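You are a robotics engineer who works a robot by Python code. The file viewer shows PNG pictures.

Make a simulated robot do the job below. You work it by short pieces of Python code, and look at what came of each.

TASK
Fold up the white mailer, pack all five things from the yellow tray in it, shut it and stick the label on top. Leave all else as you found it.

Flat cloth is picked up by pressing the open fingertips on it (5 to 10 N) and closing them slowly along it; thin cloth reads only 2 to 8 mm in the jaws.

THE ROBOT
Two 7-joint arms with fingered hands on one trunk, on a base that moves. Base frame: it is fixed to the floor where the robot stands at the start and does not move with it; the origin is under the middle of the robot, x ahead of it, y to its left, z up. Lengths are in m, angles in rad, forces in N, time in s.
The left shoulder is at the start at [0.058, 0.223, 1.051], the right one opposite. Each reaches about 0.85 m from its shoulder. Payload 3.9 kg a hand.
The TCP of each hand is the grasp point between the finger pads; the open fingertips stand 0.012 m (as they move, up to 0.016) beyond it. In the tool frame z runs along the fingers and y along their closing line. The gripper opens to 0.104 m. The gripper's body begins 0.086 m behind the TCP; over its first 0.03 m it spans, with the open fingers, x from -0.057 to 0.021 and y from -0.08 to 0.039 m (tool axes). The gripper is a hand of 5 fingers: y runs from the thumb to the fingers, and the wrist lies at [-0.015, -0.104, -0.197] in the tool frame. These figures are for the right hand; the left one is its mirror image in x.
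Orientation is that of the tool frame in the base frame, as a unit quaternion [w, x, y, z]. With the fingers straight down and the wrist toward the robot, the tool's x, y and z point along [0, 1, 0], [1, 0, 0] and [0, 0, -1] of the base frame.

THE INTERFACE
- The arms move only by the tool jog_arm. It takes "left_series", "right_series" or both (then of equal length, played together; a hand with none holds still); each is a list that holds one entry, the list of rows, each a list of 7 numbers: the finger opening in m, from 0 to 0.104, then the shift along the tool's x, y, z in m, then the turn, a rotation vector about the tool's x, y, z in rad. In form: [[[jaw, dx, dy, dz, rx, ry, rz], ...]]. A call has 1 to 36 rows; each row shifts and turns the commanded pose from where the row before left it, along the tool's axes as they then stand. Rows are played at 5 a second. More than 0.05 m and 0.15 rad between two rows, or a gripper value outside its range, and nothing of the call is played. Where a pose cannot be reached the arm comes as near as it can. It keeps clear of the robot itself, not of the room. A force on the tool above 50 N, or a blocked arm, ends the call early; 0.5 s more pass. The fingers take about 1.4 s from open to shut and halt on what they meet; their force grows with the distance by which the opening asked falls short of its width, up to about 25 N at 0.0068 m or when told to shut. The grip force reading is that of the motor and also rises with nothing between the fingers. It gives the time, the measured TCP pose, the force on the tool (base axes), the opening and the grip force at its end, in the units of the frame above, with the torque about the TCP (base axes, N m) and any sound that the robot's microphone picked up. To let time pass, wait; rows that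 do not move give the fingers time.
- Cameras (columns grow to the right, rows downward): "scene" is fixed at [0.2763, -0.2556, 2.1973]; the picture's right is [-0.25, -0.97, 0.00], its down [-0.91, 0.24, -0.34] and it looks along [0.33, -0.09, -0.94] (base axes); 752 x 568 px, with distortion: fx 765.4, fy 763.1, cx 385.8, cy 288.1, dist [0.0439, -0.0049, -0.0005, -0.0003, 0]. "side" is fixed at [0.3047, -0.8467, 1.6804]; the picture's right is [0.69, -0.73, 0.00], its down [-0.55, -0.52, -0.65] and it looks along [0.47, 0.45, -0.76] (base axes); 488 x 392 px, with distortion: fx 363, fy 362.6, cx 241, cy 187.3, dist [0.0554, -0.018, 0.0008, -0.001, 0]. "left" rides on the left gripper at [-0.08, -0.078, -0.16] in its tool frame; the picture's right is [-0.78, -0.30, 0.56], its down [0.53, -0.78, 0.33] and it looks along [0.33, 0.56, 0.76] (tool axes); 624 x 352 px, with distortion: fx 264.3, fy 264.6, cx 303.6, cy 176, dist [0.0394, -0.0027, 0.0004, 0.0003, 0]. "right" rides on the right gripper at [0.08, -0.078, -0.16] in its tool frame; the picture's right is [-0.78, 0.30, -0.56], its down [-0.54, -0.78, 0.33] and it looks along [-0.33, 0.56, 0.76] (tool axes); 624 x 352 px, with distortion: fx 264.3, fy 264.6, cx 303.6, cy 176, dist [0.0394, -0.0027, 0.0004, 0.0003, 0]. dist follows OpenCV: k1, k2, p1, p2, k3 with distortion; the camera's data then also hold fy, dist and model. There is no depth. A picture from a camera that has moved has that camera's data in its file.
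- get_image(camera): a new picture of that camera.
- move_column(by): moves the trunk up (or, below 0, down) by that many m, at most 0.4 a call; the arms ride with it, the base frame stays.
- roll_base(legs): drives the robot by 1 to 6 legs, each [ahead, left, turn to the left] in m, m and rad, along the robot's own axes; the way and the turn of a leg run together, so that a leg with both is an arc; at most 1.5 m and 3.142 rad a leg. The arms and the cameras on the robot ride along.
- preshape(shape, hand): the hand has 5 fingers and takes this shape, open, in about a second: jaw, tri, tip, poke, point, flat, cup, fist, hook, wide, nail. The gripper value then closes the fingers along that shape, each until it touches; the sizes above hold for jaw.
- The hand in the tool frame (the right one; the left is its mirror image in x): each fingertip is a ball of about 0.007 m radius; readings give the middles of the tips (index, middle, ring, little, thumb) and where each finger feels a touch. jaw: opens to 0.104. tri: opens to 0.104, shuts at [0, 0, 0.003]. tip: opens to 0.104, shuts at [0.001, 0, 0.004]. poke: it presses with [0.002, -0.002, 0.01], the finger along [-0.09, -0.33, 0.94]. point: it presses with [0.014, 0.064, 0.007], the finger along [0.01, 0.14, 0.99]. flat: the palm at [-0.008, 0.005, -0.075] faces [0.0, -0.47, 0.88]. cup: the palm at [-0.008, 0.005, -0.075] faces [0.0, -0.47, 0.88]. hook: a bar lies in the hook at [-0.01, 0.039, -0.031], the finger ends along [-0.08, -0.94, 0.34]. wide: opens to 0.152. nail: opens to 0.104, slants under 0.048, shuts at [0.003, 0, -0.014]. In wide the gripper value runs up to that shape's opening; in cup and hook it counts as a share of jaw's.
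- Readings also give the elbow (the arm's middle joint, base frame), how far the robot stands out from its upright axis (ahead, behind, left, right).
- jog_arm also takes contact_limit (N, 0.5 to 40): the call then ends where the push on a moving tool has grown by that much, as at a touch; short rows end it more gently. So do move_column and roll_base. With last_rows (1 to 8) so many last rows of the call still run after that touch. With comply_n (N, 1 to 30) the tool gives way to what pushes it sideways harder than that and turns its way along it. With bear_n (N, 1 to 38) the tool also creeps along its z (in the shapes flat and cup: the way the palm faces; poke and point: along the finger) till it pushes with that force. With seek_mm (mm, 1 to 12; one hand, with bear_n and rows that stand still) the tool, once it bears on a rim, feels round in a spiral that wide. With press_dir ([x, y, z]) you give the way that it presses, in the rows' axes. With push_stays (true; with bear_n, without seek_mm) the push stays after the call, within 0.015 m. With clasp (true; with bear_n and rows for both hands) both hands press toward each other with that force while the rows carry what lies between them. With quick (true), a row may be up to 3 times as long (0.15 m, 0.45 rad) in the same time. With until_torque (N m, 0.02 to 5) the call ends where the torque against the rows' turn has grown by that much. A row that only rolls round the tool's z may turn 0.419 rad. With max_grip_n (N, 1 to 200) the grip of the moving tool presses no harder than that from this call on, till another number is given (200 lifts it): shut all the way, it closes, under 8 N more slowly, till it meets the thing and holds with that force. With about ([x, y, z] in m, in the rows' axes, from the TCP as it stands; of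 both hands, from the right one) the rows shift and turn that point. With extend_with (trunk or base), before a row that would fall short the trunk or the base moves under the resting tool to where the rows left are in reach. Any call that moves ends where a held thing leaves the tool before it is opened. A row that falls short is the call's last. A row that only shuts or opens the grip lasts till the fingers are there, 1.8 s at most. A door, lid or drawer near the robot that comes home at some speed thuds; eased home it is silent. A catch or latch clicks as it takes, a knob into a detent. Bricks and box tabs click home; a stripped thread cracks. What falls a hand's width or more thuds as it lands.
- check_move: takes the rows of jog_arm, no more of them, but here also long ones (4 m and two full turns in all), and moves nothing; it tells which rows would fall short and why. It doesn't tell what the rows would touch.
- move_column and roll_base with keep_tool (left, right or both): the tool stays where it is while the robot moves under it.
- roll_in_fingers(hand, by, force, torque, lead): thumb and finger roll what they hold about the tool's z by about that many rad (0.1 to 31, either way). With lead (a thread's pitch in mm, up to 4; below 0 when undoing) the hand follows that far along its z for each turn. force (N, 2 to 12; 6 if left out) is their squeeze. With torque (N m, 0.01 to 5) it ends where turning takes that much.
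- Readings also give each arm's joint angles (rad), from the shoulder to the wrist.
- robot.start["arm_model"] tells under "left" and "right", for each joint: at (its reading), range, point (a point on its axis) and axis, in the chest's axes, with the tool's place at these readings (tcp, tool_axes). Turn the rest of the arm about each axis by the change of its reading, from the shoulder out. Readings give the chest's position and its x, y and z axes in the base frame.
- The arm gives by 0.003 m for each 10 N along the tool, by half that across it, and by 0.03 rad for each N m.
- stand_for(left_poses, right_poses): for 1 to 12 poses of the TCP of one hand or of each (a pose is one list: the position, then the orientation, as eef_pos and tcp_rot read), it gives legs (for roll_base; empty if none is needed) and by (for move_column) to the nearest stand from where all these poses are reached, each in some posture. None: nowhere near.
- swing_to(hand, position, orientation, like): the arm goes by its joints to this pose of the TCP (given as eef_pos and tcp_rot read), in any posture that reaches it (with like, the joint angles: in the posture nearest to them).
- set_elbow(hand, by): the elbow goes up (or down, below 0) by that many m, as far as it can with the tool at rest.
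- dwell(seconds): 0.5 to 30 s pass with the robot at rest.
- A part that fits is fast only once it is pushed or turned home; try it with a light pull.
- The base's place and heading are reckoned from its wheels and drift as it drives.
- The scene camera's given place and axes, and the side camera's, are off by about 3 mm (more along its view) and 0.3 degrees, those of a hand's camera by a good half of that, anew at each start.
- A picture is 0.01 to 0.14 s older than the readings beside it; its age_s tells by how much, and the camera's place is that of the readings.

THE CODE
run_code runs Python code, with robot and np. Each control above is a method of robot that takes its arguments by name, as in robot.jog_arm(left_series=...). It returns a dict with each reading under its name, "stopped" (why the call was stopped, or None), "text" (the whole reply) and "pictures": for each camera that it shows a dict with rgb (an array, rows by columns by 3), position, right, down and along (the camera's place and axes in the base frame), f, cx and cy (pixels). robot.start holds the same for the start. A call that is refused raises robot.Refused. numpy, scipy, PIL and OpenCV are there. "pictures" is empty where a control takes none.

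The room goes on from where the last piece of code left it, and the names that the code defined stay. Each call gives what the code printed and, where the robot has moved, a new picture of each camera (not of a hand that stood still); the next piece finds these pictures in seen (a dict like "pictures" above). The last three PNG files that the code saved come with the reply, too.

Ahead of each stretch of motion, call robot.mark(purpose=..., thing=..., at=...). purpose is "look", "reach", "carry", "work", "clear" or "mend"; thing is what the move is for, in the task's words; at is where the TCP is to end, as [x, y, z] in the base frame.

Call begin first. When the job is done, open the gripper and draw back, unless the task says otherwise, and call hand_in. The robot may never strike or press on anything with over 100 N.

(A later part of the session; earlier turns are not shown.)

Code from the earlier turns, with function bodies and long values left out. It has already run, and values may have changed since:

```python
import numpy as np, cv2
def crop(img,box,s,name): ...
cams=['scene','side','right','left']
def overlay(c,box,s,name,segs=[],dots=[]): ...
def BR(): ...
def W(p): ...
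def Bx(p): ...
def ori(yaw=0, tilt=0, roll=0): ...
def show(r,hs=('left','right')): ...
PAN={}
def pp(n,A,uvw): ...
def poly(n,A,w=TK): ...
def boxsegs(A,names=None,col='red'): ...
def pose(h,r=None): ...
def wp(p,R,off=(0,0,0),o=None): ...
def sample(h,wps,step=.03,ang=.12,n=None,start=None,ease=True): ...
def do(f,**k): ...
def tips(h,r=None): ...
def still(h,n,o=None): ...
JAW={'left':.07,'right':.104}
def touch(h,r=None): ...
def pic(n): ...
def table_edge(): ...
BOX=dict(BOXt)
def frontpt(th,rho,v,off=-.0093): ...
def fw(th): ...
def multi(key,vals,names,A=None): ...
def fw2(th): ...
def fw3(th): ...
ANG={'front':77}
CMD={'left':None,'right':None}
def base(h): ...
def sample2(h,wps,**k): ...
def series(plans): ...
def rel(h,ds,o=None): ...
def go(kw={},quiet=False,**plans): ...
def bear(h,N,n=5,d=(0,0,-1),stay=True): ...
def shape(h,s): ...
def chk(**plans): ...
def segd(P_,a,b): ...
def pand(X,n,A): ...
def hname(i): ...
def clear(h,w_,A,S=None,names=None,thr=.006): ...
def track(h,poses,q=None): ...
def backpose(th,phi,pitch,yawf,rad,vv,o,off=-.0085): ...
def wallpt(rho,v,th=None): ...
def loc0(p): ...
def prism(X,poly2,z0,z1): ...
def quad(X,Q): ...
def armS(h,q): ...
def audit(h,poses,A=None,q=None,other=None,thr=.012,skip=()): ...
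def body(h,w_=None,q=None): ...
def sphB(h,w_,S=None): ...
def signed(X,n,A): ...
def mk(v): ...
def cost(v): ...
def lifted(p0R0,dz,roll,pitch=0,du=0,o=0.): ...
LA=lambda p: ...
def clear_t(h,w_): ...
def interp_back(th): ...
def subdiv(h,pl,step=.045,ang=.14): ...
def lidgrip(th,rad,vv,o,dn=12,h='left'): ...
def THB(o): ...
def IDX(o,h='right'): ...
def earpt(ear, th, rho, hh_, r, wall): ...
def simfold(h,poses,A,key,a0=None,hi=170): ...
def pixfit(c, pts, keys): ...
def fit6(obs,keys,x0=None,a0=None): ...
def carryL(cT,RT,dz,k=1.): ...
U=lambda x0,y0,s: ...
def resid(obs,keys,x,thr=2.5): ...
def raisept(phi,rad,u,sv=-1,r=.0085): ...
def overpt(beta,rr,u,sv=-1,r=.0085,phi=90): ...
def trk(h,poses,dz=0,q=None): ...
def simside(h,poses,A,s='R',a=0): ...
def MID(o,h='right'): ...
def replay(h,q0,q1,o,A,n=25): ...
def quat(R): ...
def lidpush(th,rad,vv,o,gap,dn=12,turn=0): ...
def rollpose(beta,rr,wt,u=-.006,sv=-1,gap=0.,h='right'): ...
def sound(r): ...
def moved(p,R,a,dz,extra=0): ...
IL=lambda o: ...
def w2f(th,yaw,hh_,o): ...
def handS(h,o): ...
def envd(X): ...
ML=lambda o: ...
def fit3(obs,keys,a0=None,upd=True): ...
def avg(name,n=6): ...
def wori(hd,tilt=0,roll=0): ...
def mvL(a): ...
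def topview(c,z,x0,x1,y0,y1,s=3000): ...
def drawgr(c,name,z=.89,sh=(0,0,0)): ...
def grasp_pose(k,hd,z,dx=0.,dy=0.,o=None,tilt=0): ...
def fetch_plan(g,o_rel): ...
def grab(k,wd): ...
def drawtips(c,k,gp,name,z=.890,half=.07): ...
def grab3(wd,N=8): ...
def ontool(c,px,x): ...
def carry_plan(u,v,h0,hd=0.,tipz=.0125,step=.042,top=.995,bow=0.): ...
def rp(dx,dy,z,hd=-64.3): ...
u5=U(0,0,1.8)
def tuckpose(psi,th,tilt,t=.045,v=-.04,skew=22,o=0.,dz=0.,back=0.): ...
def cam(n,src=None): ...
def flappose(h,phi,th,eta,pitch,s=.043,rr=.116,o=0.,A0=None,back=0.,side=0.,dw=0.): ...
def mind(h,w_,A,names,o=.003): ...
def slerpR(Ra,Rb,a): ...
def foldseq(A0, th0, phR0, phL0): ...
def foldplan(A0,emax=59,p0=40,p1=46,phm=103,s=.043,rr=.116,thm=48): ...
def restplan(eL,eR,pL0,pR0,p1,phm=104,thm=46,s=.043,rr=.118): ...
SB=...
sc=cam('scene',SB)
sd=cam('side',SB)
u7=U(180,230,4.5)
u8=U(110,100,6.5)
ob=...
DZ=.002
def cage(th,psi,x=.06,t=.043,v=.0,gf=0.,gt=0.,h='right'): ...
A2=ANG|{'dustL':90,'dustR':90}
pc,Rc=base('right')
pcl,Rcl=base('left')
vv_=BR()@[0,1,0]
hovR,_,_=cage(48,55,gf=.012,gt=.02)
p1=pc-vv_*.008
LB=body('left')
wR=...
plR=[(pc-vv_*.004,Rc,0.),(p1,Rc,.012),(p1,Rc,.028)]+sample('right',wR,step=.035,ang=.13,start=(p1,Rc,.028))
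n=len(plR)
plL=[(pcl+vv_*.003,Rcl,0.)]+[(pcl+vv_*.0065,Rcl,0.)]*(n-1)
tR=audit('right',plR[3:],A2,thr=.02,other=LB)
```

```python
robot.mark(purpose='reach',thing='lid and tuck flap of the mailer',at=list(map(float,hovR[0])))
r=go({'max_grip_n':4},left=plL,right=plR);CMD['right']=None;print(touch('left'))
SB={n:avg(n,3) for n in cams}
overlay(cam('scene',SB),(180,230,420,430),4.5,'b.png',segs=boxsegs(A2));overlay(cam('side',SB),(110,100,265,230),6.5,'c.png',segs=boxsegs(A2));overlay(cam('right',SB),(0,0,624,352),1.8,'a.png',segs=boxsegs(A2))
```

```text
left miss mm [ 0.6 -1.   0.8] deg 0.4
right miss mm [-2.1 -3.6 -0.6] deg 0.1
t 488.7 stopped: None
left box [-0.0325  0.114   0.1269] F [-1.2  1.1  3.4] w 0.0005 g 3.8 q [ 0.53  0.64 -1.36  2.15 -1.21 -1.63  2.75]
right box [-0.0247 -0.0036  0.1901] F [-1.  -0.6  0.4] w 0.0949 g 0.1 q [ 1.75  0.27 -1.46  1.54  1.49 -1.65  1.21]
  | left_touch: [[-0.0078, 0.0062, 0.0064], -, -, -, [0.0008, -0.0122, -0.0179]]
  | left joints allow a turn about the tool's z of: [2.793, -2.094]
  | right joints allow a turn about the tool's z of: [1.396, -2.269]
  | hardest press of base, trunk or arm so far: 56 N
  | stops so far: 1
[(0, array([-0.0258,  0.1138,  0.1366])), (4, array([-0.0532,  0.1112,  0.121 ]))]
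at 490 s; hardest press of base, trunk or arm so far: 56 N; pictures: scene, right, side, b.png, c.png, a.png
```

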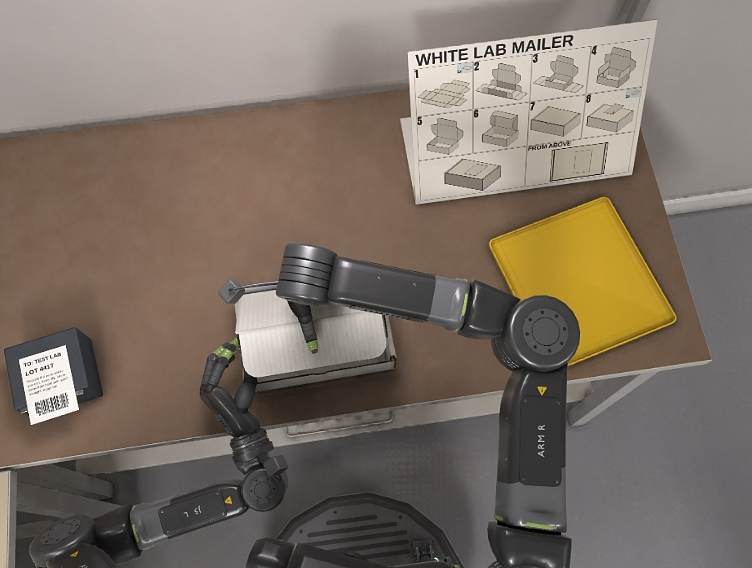

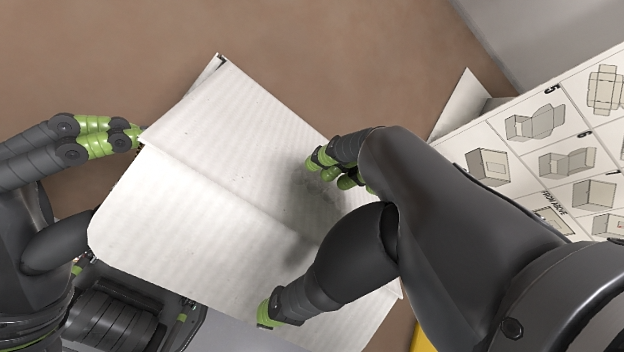

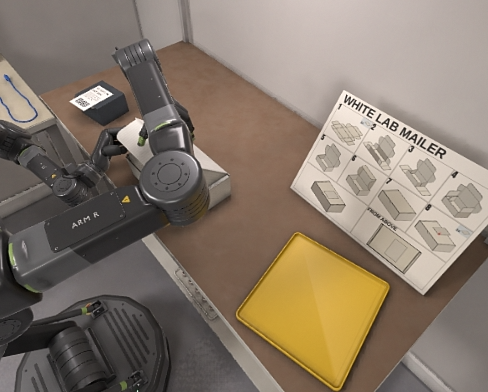

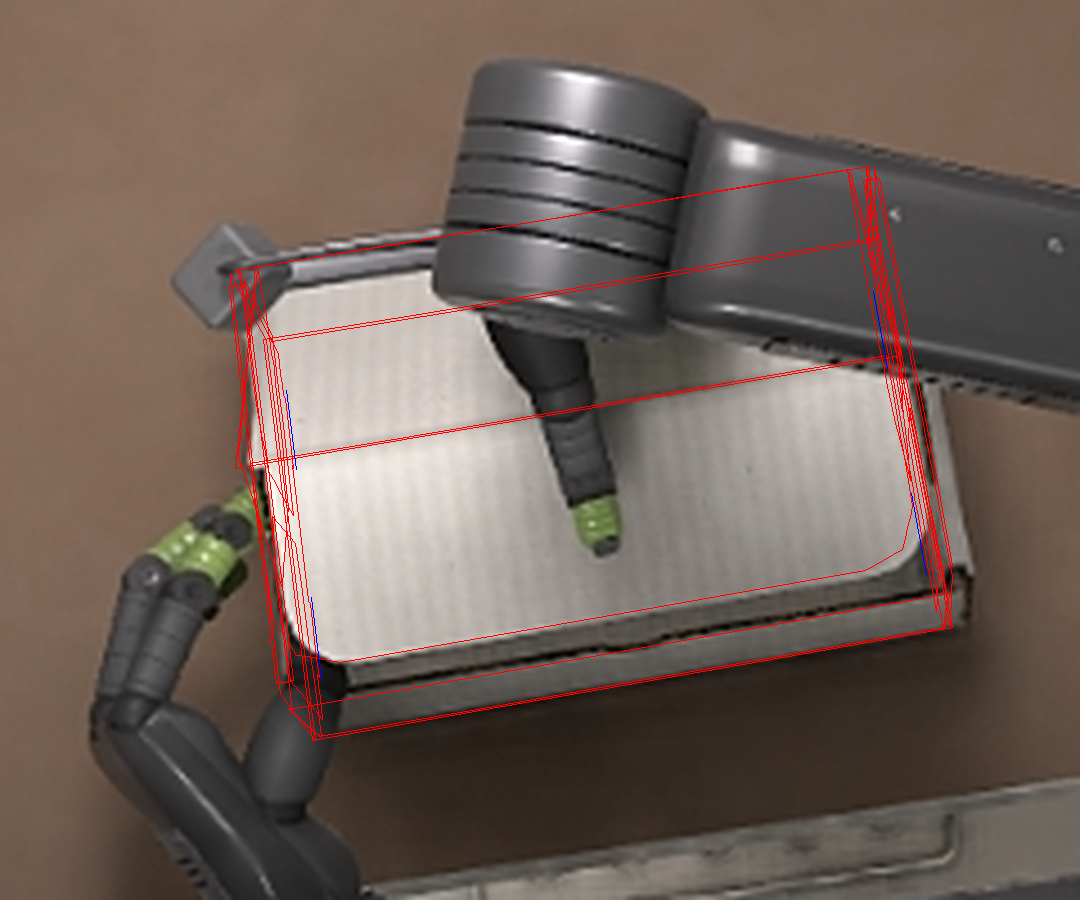

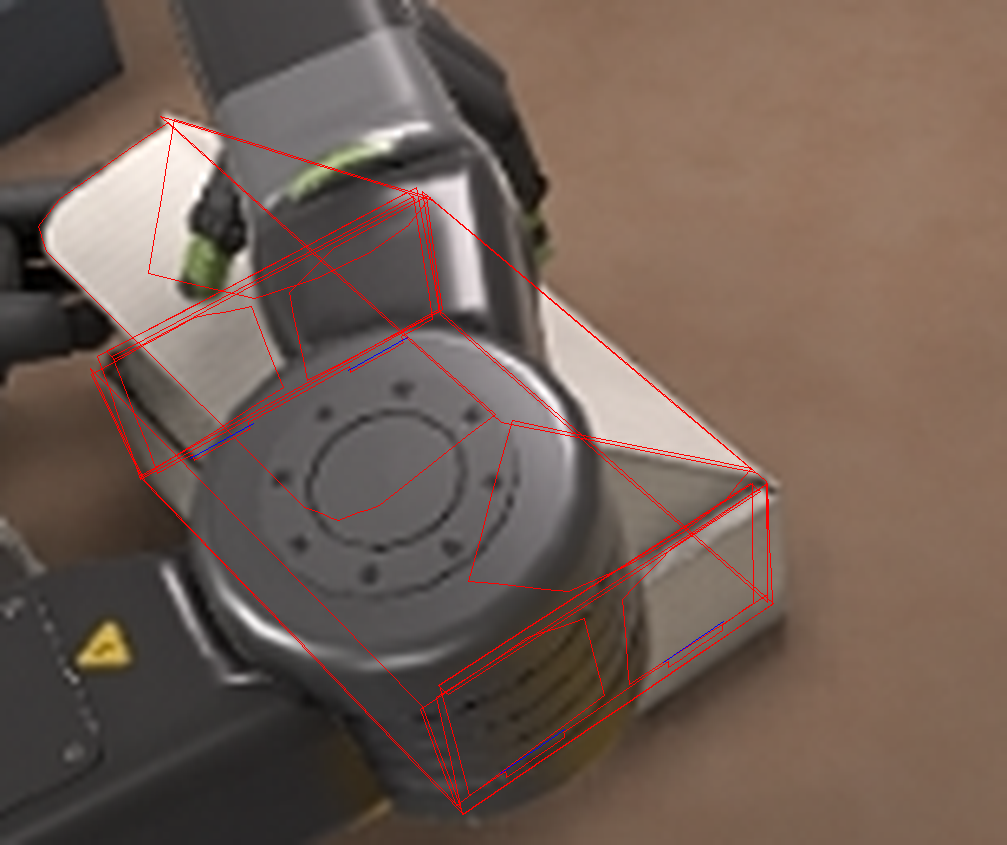

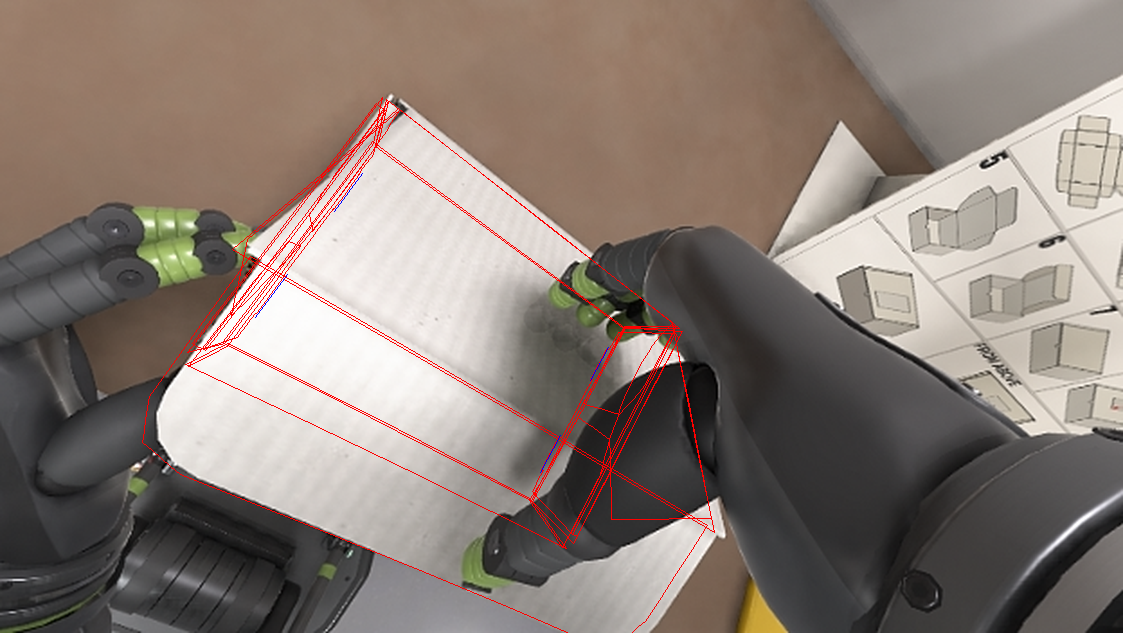

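```python
BOX['c']=W([0.0,-.005,0])
cs=[(48,55,.007,.013),(48,55,.002,.007),(49,55,0,.004),(49,55,0,.004),(49,55,0,.004),(49,55,0,.004),(49,55,0,.004),(49,55,0,.002),(49.5,59,0,0),(50,66,0,0),(51,74,0,0),(52,82,0,0),(53,90,0,0),(54,97,0,0),(55,103,0,0),(56,107,0,0),(56.5,108,0,0)]
CG=[cage(a,b,gf=c,gt=d,v=.002) for a,b,c,d in cs];plR=[c[0] for c in CG];n=len(plR)
pcl,Rcl=pose('left');vv_=BR()@[0,1,0]
endR=BR()@ori(20,25)
wL=[(pcl-Rcl[:,2]*.02+vv_*.003,Rcl,.03),(pcl-Rcl[:,2]*.043+[0,0,.004],Rcl,.03),(W([-.068,.178,.14]),slerpR(Rcl,endR,.06),.034),(W([-.035,.215,.165]),slerpR(Rcl,endR,.3),.04),(W([-.03,.24,.175]),slerpR(Rcl,endR,.5),.04)]
plL=[(pcl,Rcl,0.),(pcl,Rcl,0.),(pcl+vv_*.001,Rcl,.014),(pcl+vv_*.002,Rcl,.028)];plL+=sample('left',wL,n=n-4,start=(pcl+vv_*.002,Rcl,.028))
AL=[c[1]|{'dustL':90,'dustR':90} for c in CG]
tR=audit('right',plR,AL,thr=.02,skip=('lid','tuck'));tL=audit('left',plL[4:],AL[4:],thr=.02,other=[body('right',w,x[0]) for w,x in zip(plR[4:],tR[4:])])
print(np.round([x[0] for x in tL[::4]],2))
CMD['left']=None
if chk(left=plL,right=plR):
    robot.mark(purpose='work',thing='tuck flap of the mailer lid',at=list(map(float,plR[-1][0])))
    r=go({'max_grip_n':25},left=plL,right=plR);print(touch('right'));print(tips('right'))
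    SB={n:avg(n,3) for n in cams};A_=AL[-1]
    overlay(cam('scene',SB),(180,230,420,430),4.5,'b.png',segs=boxsegs(A_));overlay(cam('left',SB),(0,0,624,352),1.8,'c.png',segs=boxsegs(A_));overlay(cam('right',SB),(0,0,624,352),1.8,'a.png',segs=boxsegs(A_))
```

```text
right ik err 0.000 margin 0.39 elbow z 0.33..0.37 {}
left ik err 0.029 margin 0.00 elbow z 0.02..0.04 {'dustL': '-2mm row0 thumb1'}
[[ 0.31  0.6  -1.13  2.17 -1.3  -1.45  2.69]
 [-0.14  0.58 -0.64  2.37 -1.3  -1.08  2.51]
 [-0.1   0.47 -0.29  2.51 -0.64 -1.01  1.71]
 [ 0.04  0.46 -0.16  2.51 -0.29 -1.25  1.26]]
left hand would fall short: row 13, 14, 15, 16 (row 13: joint 4 at its end (1 is at the shoulder); short by 0.006 m and 0.052 rad; the last pose is in reach with the trunk moved by 0.05 m; with extend_with the robot looks for a place from which the rows are in reach)
at 492 s; hardest press of base, trunk or arm so far: 56 N; pictures: scene, side
```

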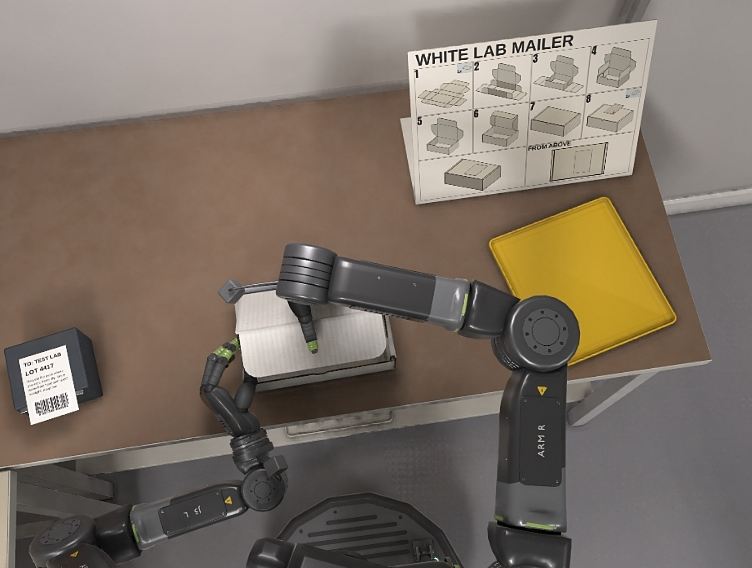

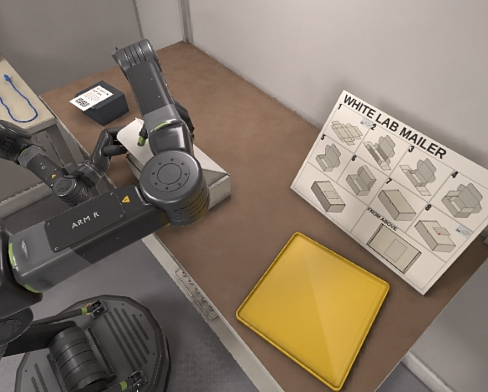

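```python
endR=BR()@ori(0,66)
wL=[(pcl-Rcl[:,2]*.02+vv_*.003,Rcl,.03),(pcl-Rcl[:,2]*.043+[0,0,.004],Rcl,.03),(W([-.07,.178,.135]),slerpR(Rcl,endR,.1),.034),(W([-.06,.225,.13]),slerpR(Rcl,endR,.45),.04),(W([-.06,.25,.125]),slerpR(Rcl,endR,.7),.04)]
plL=[(pcl,Rcl,0.),(pcl,Rcl,0.),(pcl+vv_*.001,Rcl,.014),(pcl+vv_*.002,Rcl,.028)];plL+=sample('left',wL,n=n-4,start=(pcl+vv_*.002,Rcl,.028))
tL=audit('left',plL[4:],AL[4:],thr=.03,other=[body('right',w,x[0]) for w,x in zip(plR[4:],tR[4:])])
print(np.round([x[0] for x in tL[::4]],2))
CMD['left']=None
if chk(left=plL,right=plR):
    robot.mark(purpose='work',thing='tuck flap of the mailer lid',at=list(map(float,plR[-1][0])))
    r=go({'max_grip_n':25},left=plL,right=plR);print(touch('right'));print(tips('right'))
    SB={n:avg(n,3) for n in cams};A_=AL[-1]
    overlay(cam('scene',SB),(180,230,420,430),4.5,'b.png',segs=boxsegs(A_));overlay(cam('left',SB),(0,0,624,352),1.8,'c.png',segs=boxsegs(A_));overlay(cam('right',SB),(0,0,624,352),1.8,'a.png',segs=boxsegs(A_))
```

```text
left ik err 0.000 margin 0.13 elbow z 0.02..0.07 {'front': '21mm row0 thumb3', 'earFL': '24mm row0 thumb3', 'outL': '23mm row0 thumb3', 'stripL': '23mm row0 thumb3', 'inL': '23mm row0 thumb3', 'dustL': '-1mm row0 thumb1'}
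[[ 0.31  0.6  -1.13  2.17 -1.3  -1.45  2.69]
 [-0.13  0.64 -0.68  2.33 -1.4  -1.1   2.55]
 [-0.27  0.7  -0.43  2.36 -1.34 -0.91  2.26]
 [-0.37  0.72 -0.28  2.38 -1.3  -0.78  2.01]]
every row is in reach
left miss mm [ 0.   1.2 -1.3] deg 0.2
right miss mm [ 0.   0.2 -1.2] deg 0.3
t 499.1 stopped: None
left box [-0.06    0.2512  0.1237] F [-0.3  0.2 -0.2] w 0.0384 g 0.1 q [ 0.51  1.22 -1.39  2.38 -1.19 -1.46  2.27]
right box [-0.0282  0.0022  0.142 ] F [-1.  -1.1  2.2] w 0.077 g 5.2 q [ 1.74  0.35 -1.66  2.04  0.87 -1.54  1.67]
  | right_touch: [[0.0064, 0.0392, 0.0089], -, -, -, [-0.0011, -0.0393, 0.0079]]
  | left joints allow a turn about the tool's z of: [1.92, -1.047]
  | right joints allow a turn about the tool's z of: [1.571, -4.189]
  | hardest press of base, trunk or arm so far: 56 N
  | stops so far: 1
[(0, array([0.0119, 0.0087, 0.1391])), (4, array([-0.0659,  0.0009,  0.1283]))]
[[ 0.015   0.0091  0.1432]
 [ 0.017  -0.0094  0.145 ]
 [ 0.0117 -0.025   0.1479]
 [ 0.0117 -0.0399  0.1604]
 [-0.0713  0.0021  0.1322]]
at 499 s; hardest press of base, trunk or arm so far: 56 N; pictures: scene, right, left, side, b.png, c.png, a.png
```

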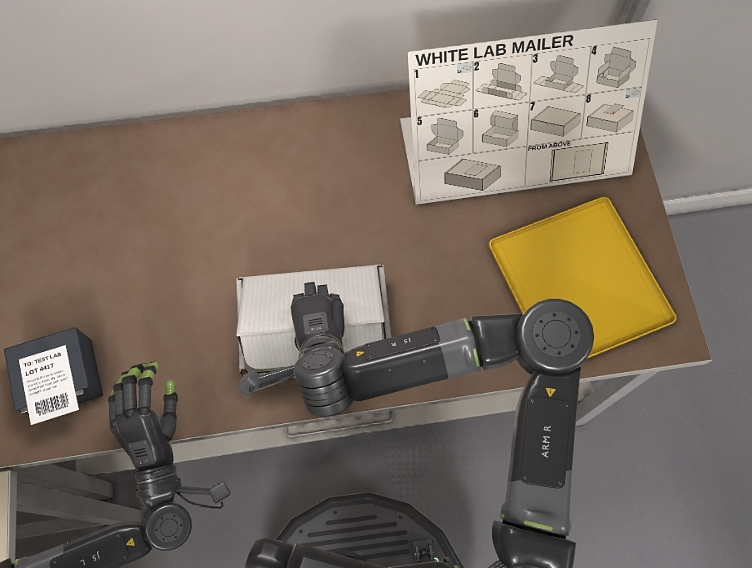

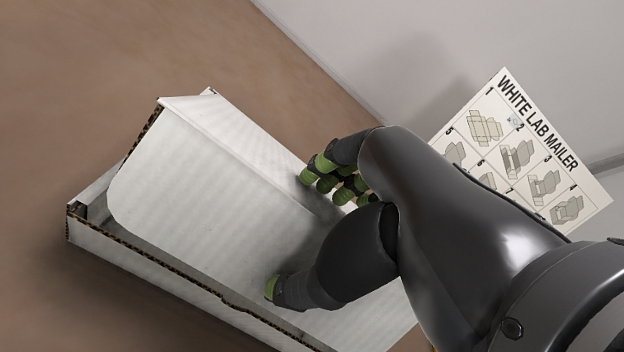

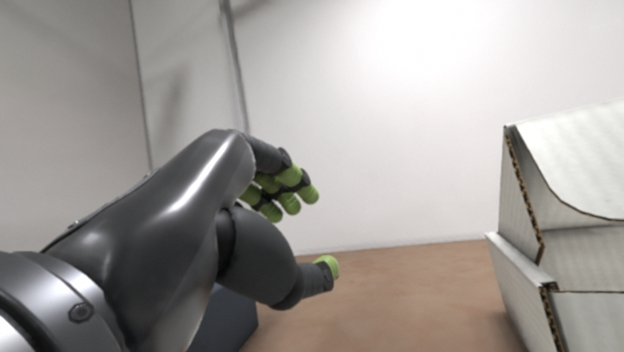

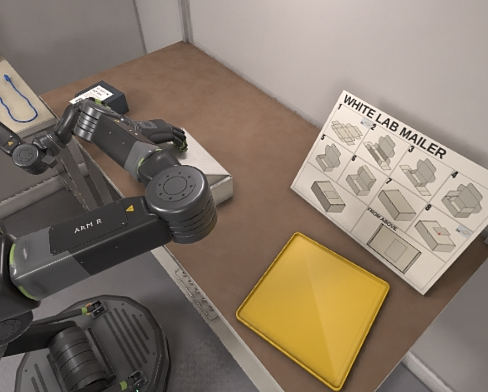

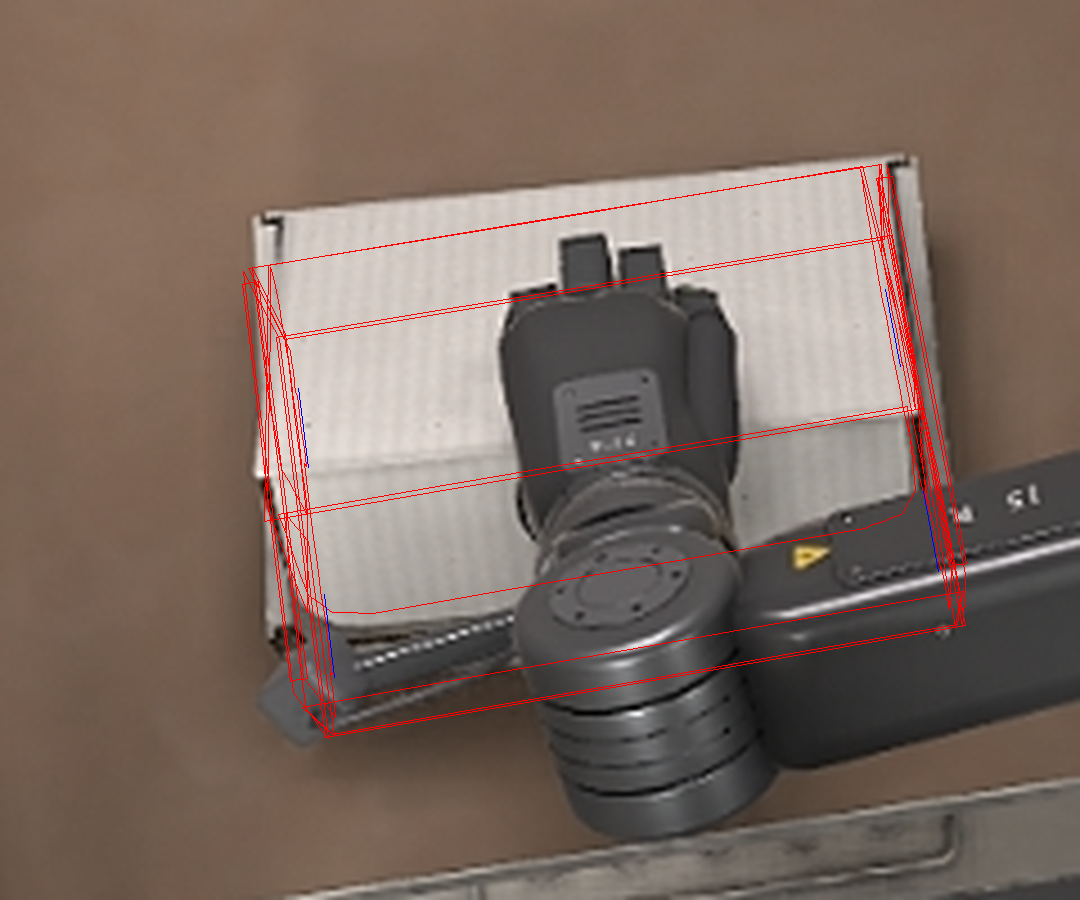

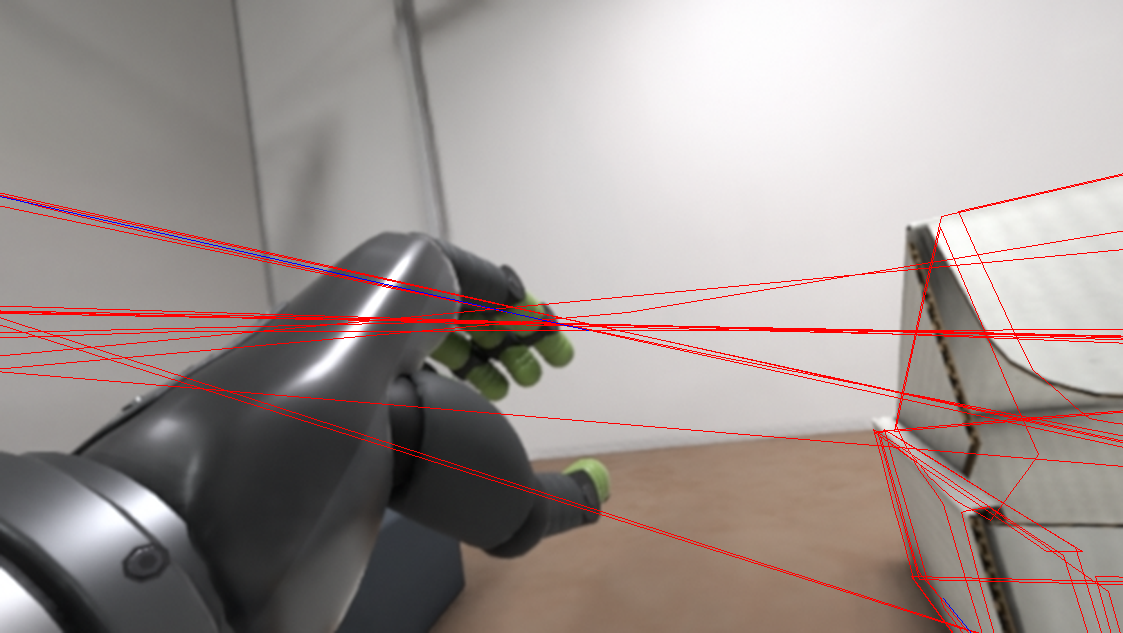

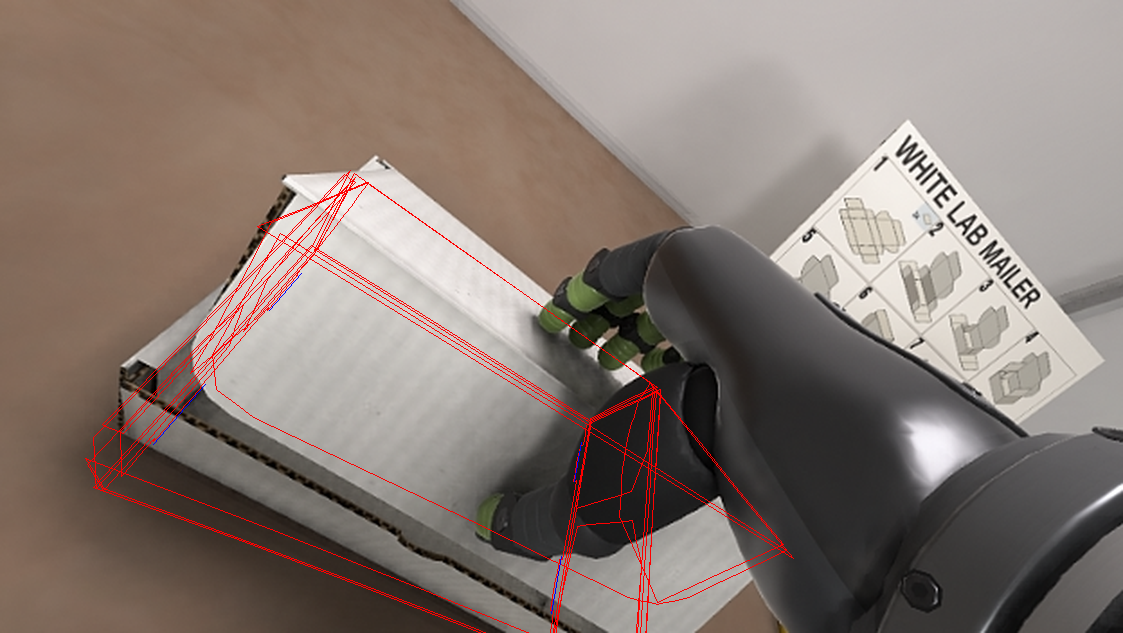

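```python
sc=cam('scene',SB);cl=cam('left',SB);cr=cam('right',SB)
ANG.update(lid=58,tuck=92,dustL=89,dustR=89)
ob=[(sc,'back',(.16,.1225,.0015),u7(264,215)),(sc,'back',(.16,-.1225,.0015),u7(904,158)),(sc,'lid',(.319,.115,0),u7(256,474)),(sc,'lid',(.319,-.115,0),u7(921,414)),(sc,'front',(-.1595,.1225,.0015),u7(278,647)),
(cr,'back',(.16,.1225,.0),u5(379,158)),(cr,'lid',(.319,.115,0),u5(283,177)),(cr,'front',(-.1595,.1225,.0015),u5(128,383)),(cr,'tuck',(.391,.09,0),u5(226,412)),(cr,'tuck',(.372,.11,0),u5(192,350)),(cr,'front',(-.152,0,.0015),u5(410,545)),(cr,'base',(-.0845,.127,0),u5(121,430)),
(cl,'lid',(.319,.115,0),u5(908,227)),(cl,'front',(-.1595,.1225,.0015),u5(985,527)),(cl,'tuck',(.391,.09,0),u5(1100,392)),(cl,'dustL',(.2883,.1835,.0015),u5(975,447))]
fit3(ob,['lid','tuck','front','dustL']);x=fit6(ob,['lid','tuck','front','dustL']);resid(ob,['lid','tuck','front','dustL'],x,2)
print('tip',pp('tuck',ANG,(.391,0,0)),'front top inner',pp('front',ANG,(-.1595,0,.003)),'hinge',pp('lid',ANG,(.16,0,.0015)))
print(touch('right'),tips('right'))
sg=[s for s in boxsegs(ANG)]
overlay(cr,(0,0,450,352),2.5,'a.png',segs=sg);overlay(cl,(450,80,624,352),4,'c.png',segs=[W(poly(n,ANG,0)[[0,1,2,3,4,5,6][:len(PAN[n][3])]]) for n in('dustL',)]+[W(pp('tuck',ANG,[(.319,.11,0),(.372,.11,0),(.386,.104,0),(.391,.09,0),(.391,.06,0)])),W(pp('front',ANG,[(-.1595,.1225,0),(-.1595,.05,0)]))])
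```

```text
shift [0.0102 0.0006 0.    ] yaw -9.7 {'lid': 57.2, 'tuck': 87.3, 'front': 89.0, 'dustL': 90.0} res med 1.64 max 19.4
c [ 0.6949 -0.2457  0.8827] in old box [0.0018 0.     0.0028] ypr [-9.7 -1.5  0.2] {'lid': 57.5, 'tuck': 89.4, 'front': 89.0, 'dustL': 89.7} res med 0.87 max 20.6
2 lid (0.319, 0.115, 0) [236. 335.] [-2.1 -0.4]
3 lid (0.319, -0.115, 0) [384. 322.] [-2.3  1.1]
5 back (0.16, 0.1225, 0.0) [210.  88.] [ 5.8 -1. ]
7 front (-0.1595, 0.1225, 0.0015) [ 71. 213.] [-0.5 -2.5]
8 tuck (0.391, 0.09, 0) [125. 229.] [-2.3  0.3]
9 tuck (0.372, 0.11, 0) [106. 194.] [  0.6 -10.6]
11 base (-0.0845, 0.127, 0) [ 67. 239.] [-3.3  0.6]
13 front (-0.1595, 0.1225, 0.0015) [547. 293.] [2.6 0.6]
14 tuck (0.391, 0.09, 0) [611. 218.] [20.6  5.8]
tip [-0.0902  0.      0.1124] front top inner [-0.0828  0.      0.078 ] hinge [0.0855 0.     0.0785]
[(0, array([0.0009, 0.0083, 0.1391])), (4, array([-0.0758, -0.0067,  0.1283]))] [[ 0.004   0.0089  0.1432]
 [ 0.0077 -0.0093  0.145 ]
 [ 0.0039 -0.0253  0.1479]
 [ 0.0052 -0.0401  0.1604]
 [-0.0813 -0.006   0.1322]]
at 499 s; hardest press of base, trunk or arm so far: 56 N; pictures: a.png, c.png
```

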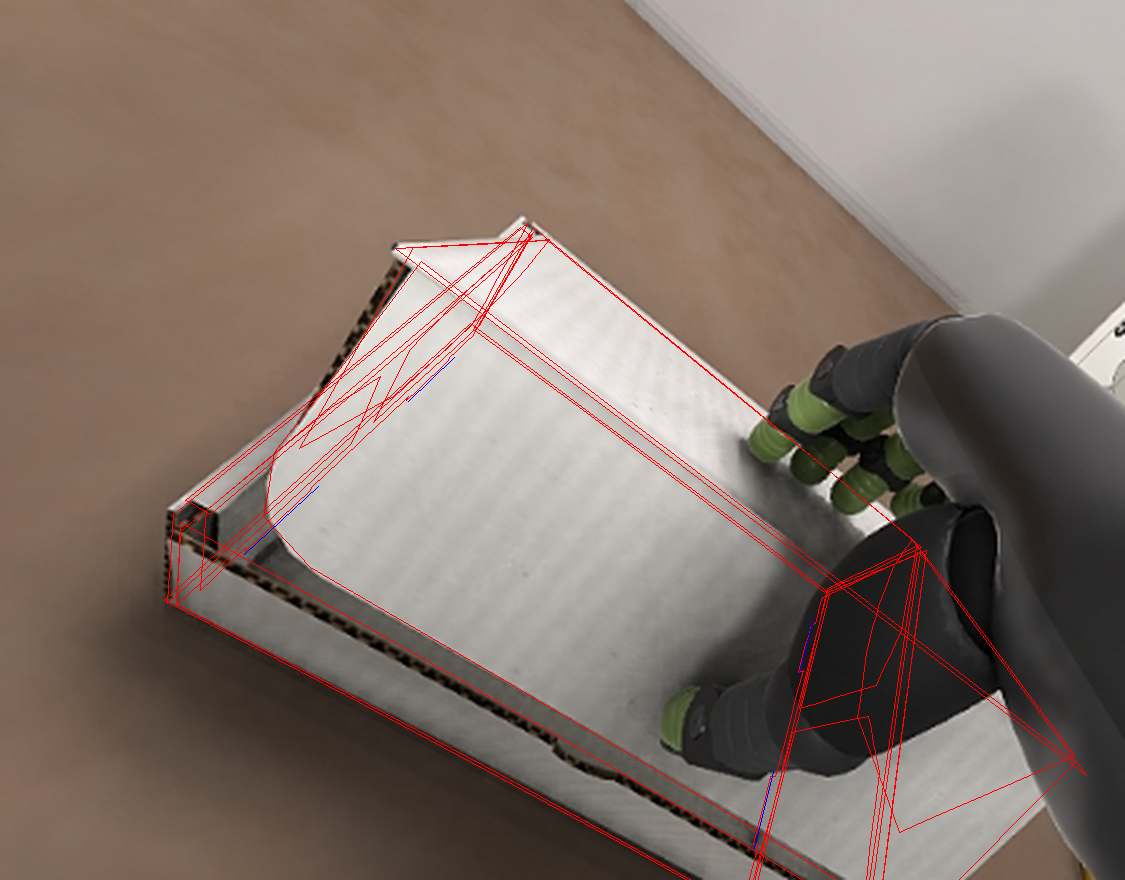

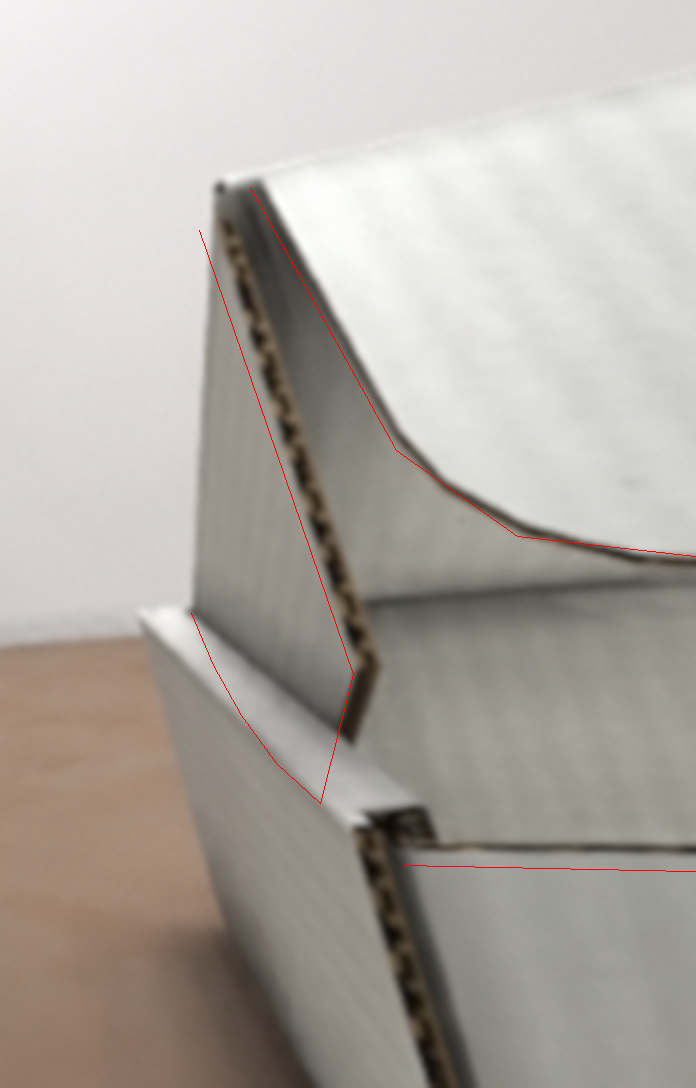

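```python
robot.mark(purpose='work',thing='tuck flap of the mailer lid',at=list(map(float,pose('right')[0])))
r=do('jog_arm',right_series=[still('right',1,.058)],max_grip_n=200);JAW['right']=.058;show(r,('right',));print(touch('right'),tips('right'))
crop(pic('left')['rgb'],(450,80,624,352),3,'c.png')
```

```text
t 499.9 stopped: None
right box [-0.0382 -0.0019  0.1418] F [-0.9 -0.7  1.2] w 0.0709 g 4.4 q [ 1.74  0.35 -1.66  2.04  0.87 -1.54  1.68]
  | left_mean force: [-0.18, 0.17, 0.05]
  | right_mean force: [-1.37, 0.02, 1.25]
  | right_touch: [[0.0061, 0.0394, 0.0078], [-0.0114, 0.038, 0.0089], -, -, [-0.0001, -0.0384, 0.0067]]
  | right joints allow a turn about the tool's z of: [1.571, -4.189]
  | hardest press of base, trunk or arm so far: 56 N
  | stops so far: 1
[(0, array([0.0012, 0.008 , 0.1401])), (1, array([ 0.0017, -0.0095,  0.1388])), (4, array([-0.0749, -0.0056,  0.1293]))] [[ 0.0031  0.0086  0.1441]
 [ 0.0048 -0.0081  0.144 ]
 [ 0.0014 -0.0253  0.148 ]
 [ 0.0035 -0.0403  0.1601]
 [-0.0802 -0.0058  0.1327]]
at 500 s; hardest press of base, trunk or arm so far: 56 N; pictures: scene, right, side, c.png
```

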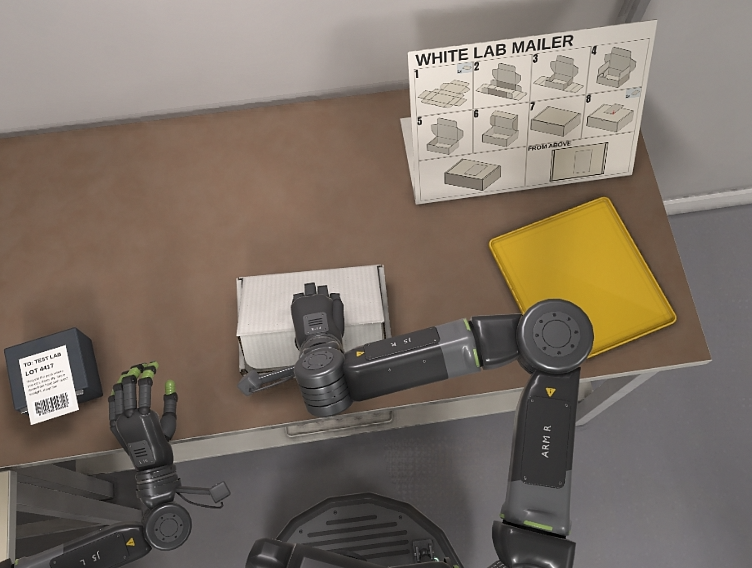

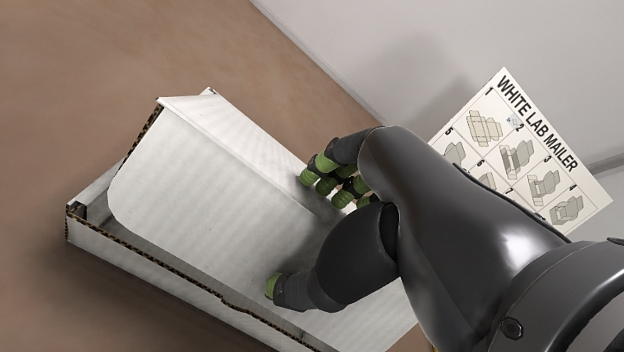

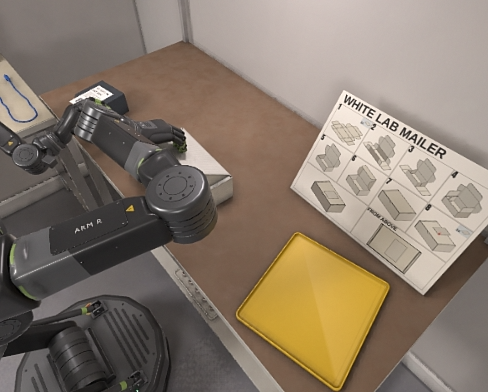

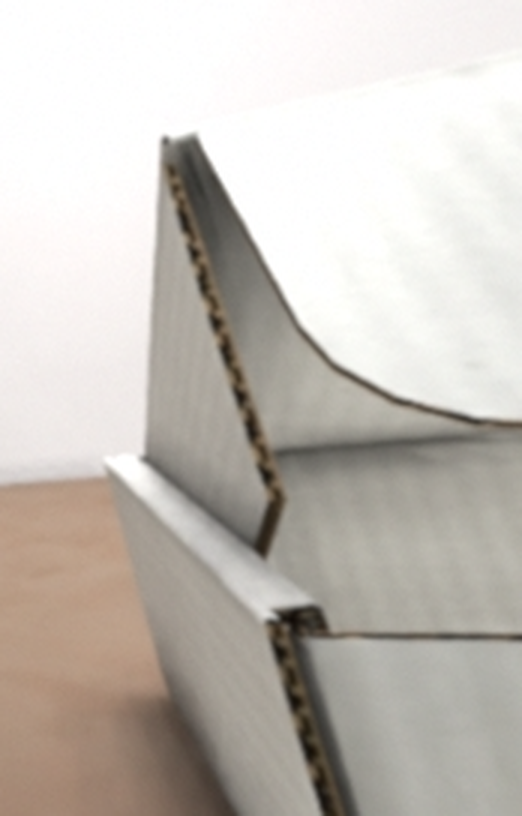

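```python
r=do('jog_arm',right_series=[still('right',1,.044)],max_grip_n=7.5);JAW['right']=.044;show(r,('right',));print(touch('right'),tips('right'))
crop(pic('left')['rgb'],(450,80,624,352),3,'c.png')
```

```text
t 500.8 stopped: None
right box [-0.0374  0.0008  0.1416] F [ 1.2 -0.2  1.3] w 0.0669 g 5.5 q [ 1.74  0.35 -1.66  2.04  0.87 -1.54  1.68]
  | left_mean force: [-0.09, 0.01, -0.06]
  | right_mean force: [0.26, -0.28, 1.58]
  | right_touch: [[0.0048, 0.037, 0.0083], [-0.0092, 0.0392, 0.0104], -, -, [-0.0021, -0.0361, 0.0076]]
  | right joints allow a turn about the tool's z of: [1.571, -4.189]
  | hardest press of base, trunk or arm so far: 56 N
  | stops so far: 1
[(0, array([-0.0002,  0.0091,  0.139 ])), (1, array([ 0.0036, -0.0046,  0.1373])), (4, array([-0.0716, -0.0046,  0.1286]))] [[ 0.003   0.0103  0.1435]
 [ 0.0048 -0.0063  0.1434]
 [ 0.0004 -0.023   0.1471]
 [ 0.0024 -0.0369  0.159 ]
 [-0.0772 -0.0027  0.1325]]
at 501 s; hardest press of base, trunk or arm so far: 56 N; pictures: scene, right, side, c.png
```

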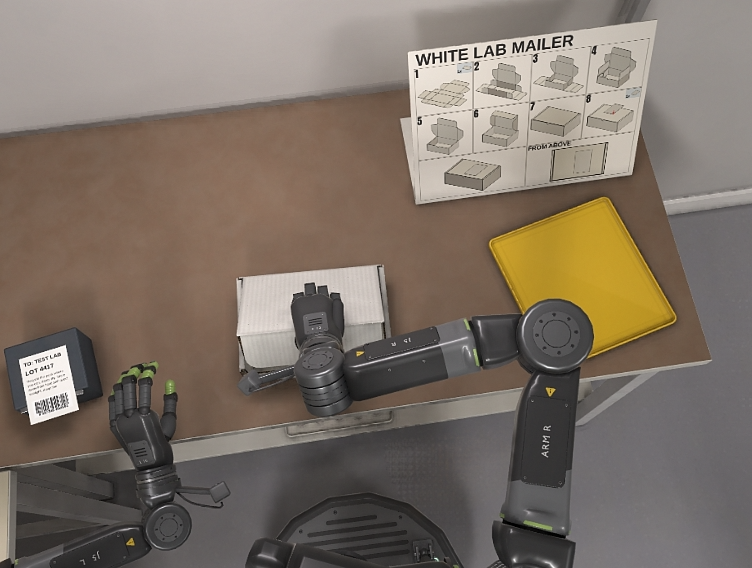

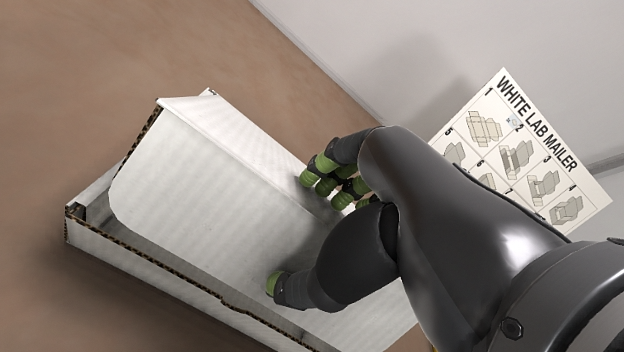

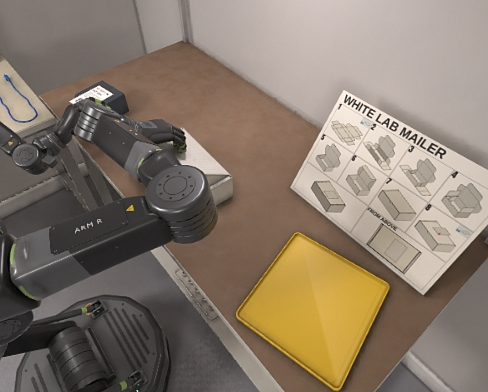

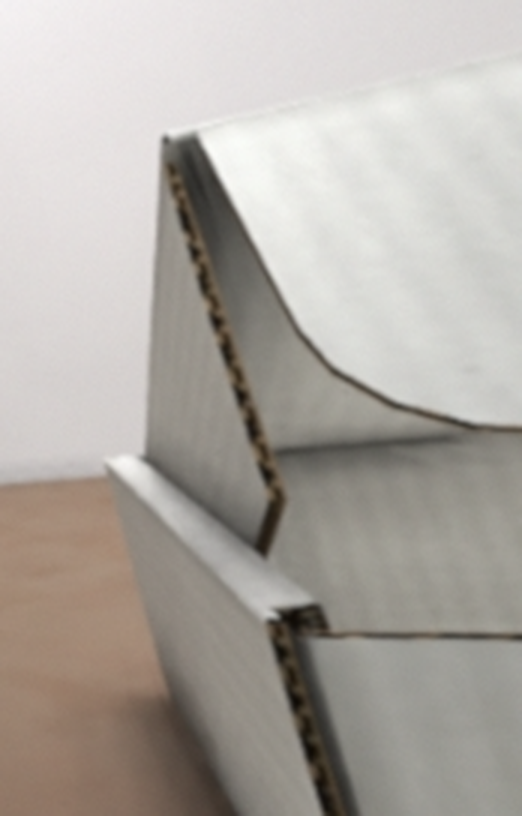

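```python
r=do('dwell',seconds=1.0);show(r,('right',));print(touch('right'),tips('right'))
SB={n:avg(n,3) for n in('right','left')};cr=cam('right',SB);cl=cam('left',SB)
def tucksegs(A): return [W(dens_) for dens_ in [pp('tuck',A,[(.319,.11,0),(.372,.11,0),(.386,.104,0),(.391,.09,0),(.391,.045,0),(.391,0,0),(.391,-.03,0)])]]
sg=[]
for ps,col in((90,'red'),(100,'lime'),(110,'cyan')): sg+=[(s,col) for s in tucksegs(ANG|{'tuck':ps})]
overlay(cr,(40,70,340,352),3.6,'a.png',segs=sg)
```

```text
t 501.8 stopped: None
right box [-0.0375  0.0007  0.1416] F [ 1.6 -0.1  2.1] w 0.0658 g 4.9 q [ 1.74  0.35 -1.66  2.04  0.87 -1.54  1.68]
  | left_mean force: [-0.04, 0.02, 0.1]
  | right_mean force: [0.76, 0.09, 2.25]
  | right_touch: [[0.0065, 0.0376, 0.0077], [-0.0087, 0.0375, 0.01], [-0.0268, 0.0322, 0.0045], -, [-0.0009, -0.0354, 0.0065]]
  | hardest press of base, trunk or arm so far: 56 N
  | stops so far: 1
[(0, array([0.    , 0.0108, 0.1397])), (1, array([ 0.0017, -0.0043,  0.1375])), (2, array([-0.0026, -0.0229,  0.1421])), (4, array([-0.0713, -0.0034,  0.1298]))] [[ 0.0029  0.0103  0.1435]
 [ 0.0034 -0.0066  0.1438]
 [ 0.0003 -0.023   0.1471]
 [ 0.0023 -0.0369  0.159 ]
 [-0.0773 -0.0027  0.1325]]
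at 502 s; hardest press of base, trunk or arm so far: 56 N; pictures: scene, side, a.png
```

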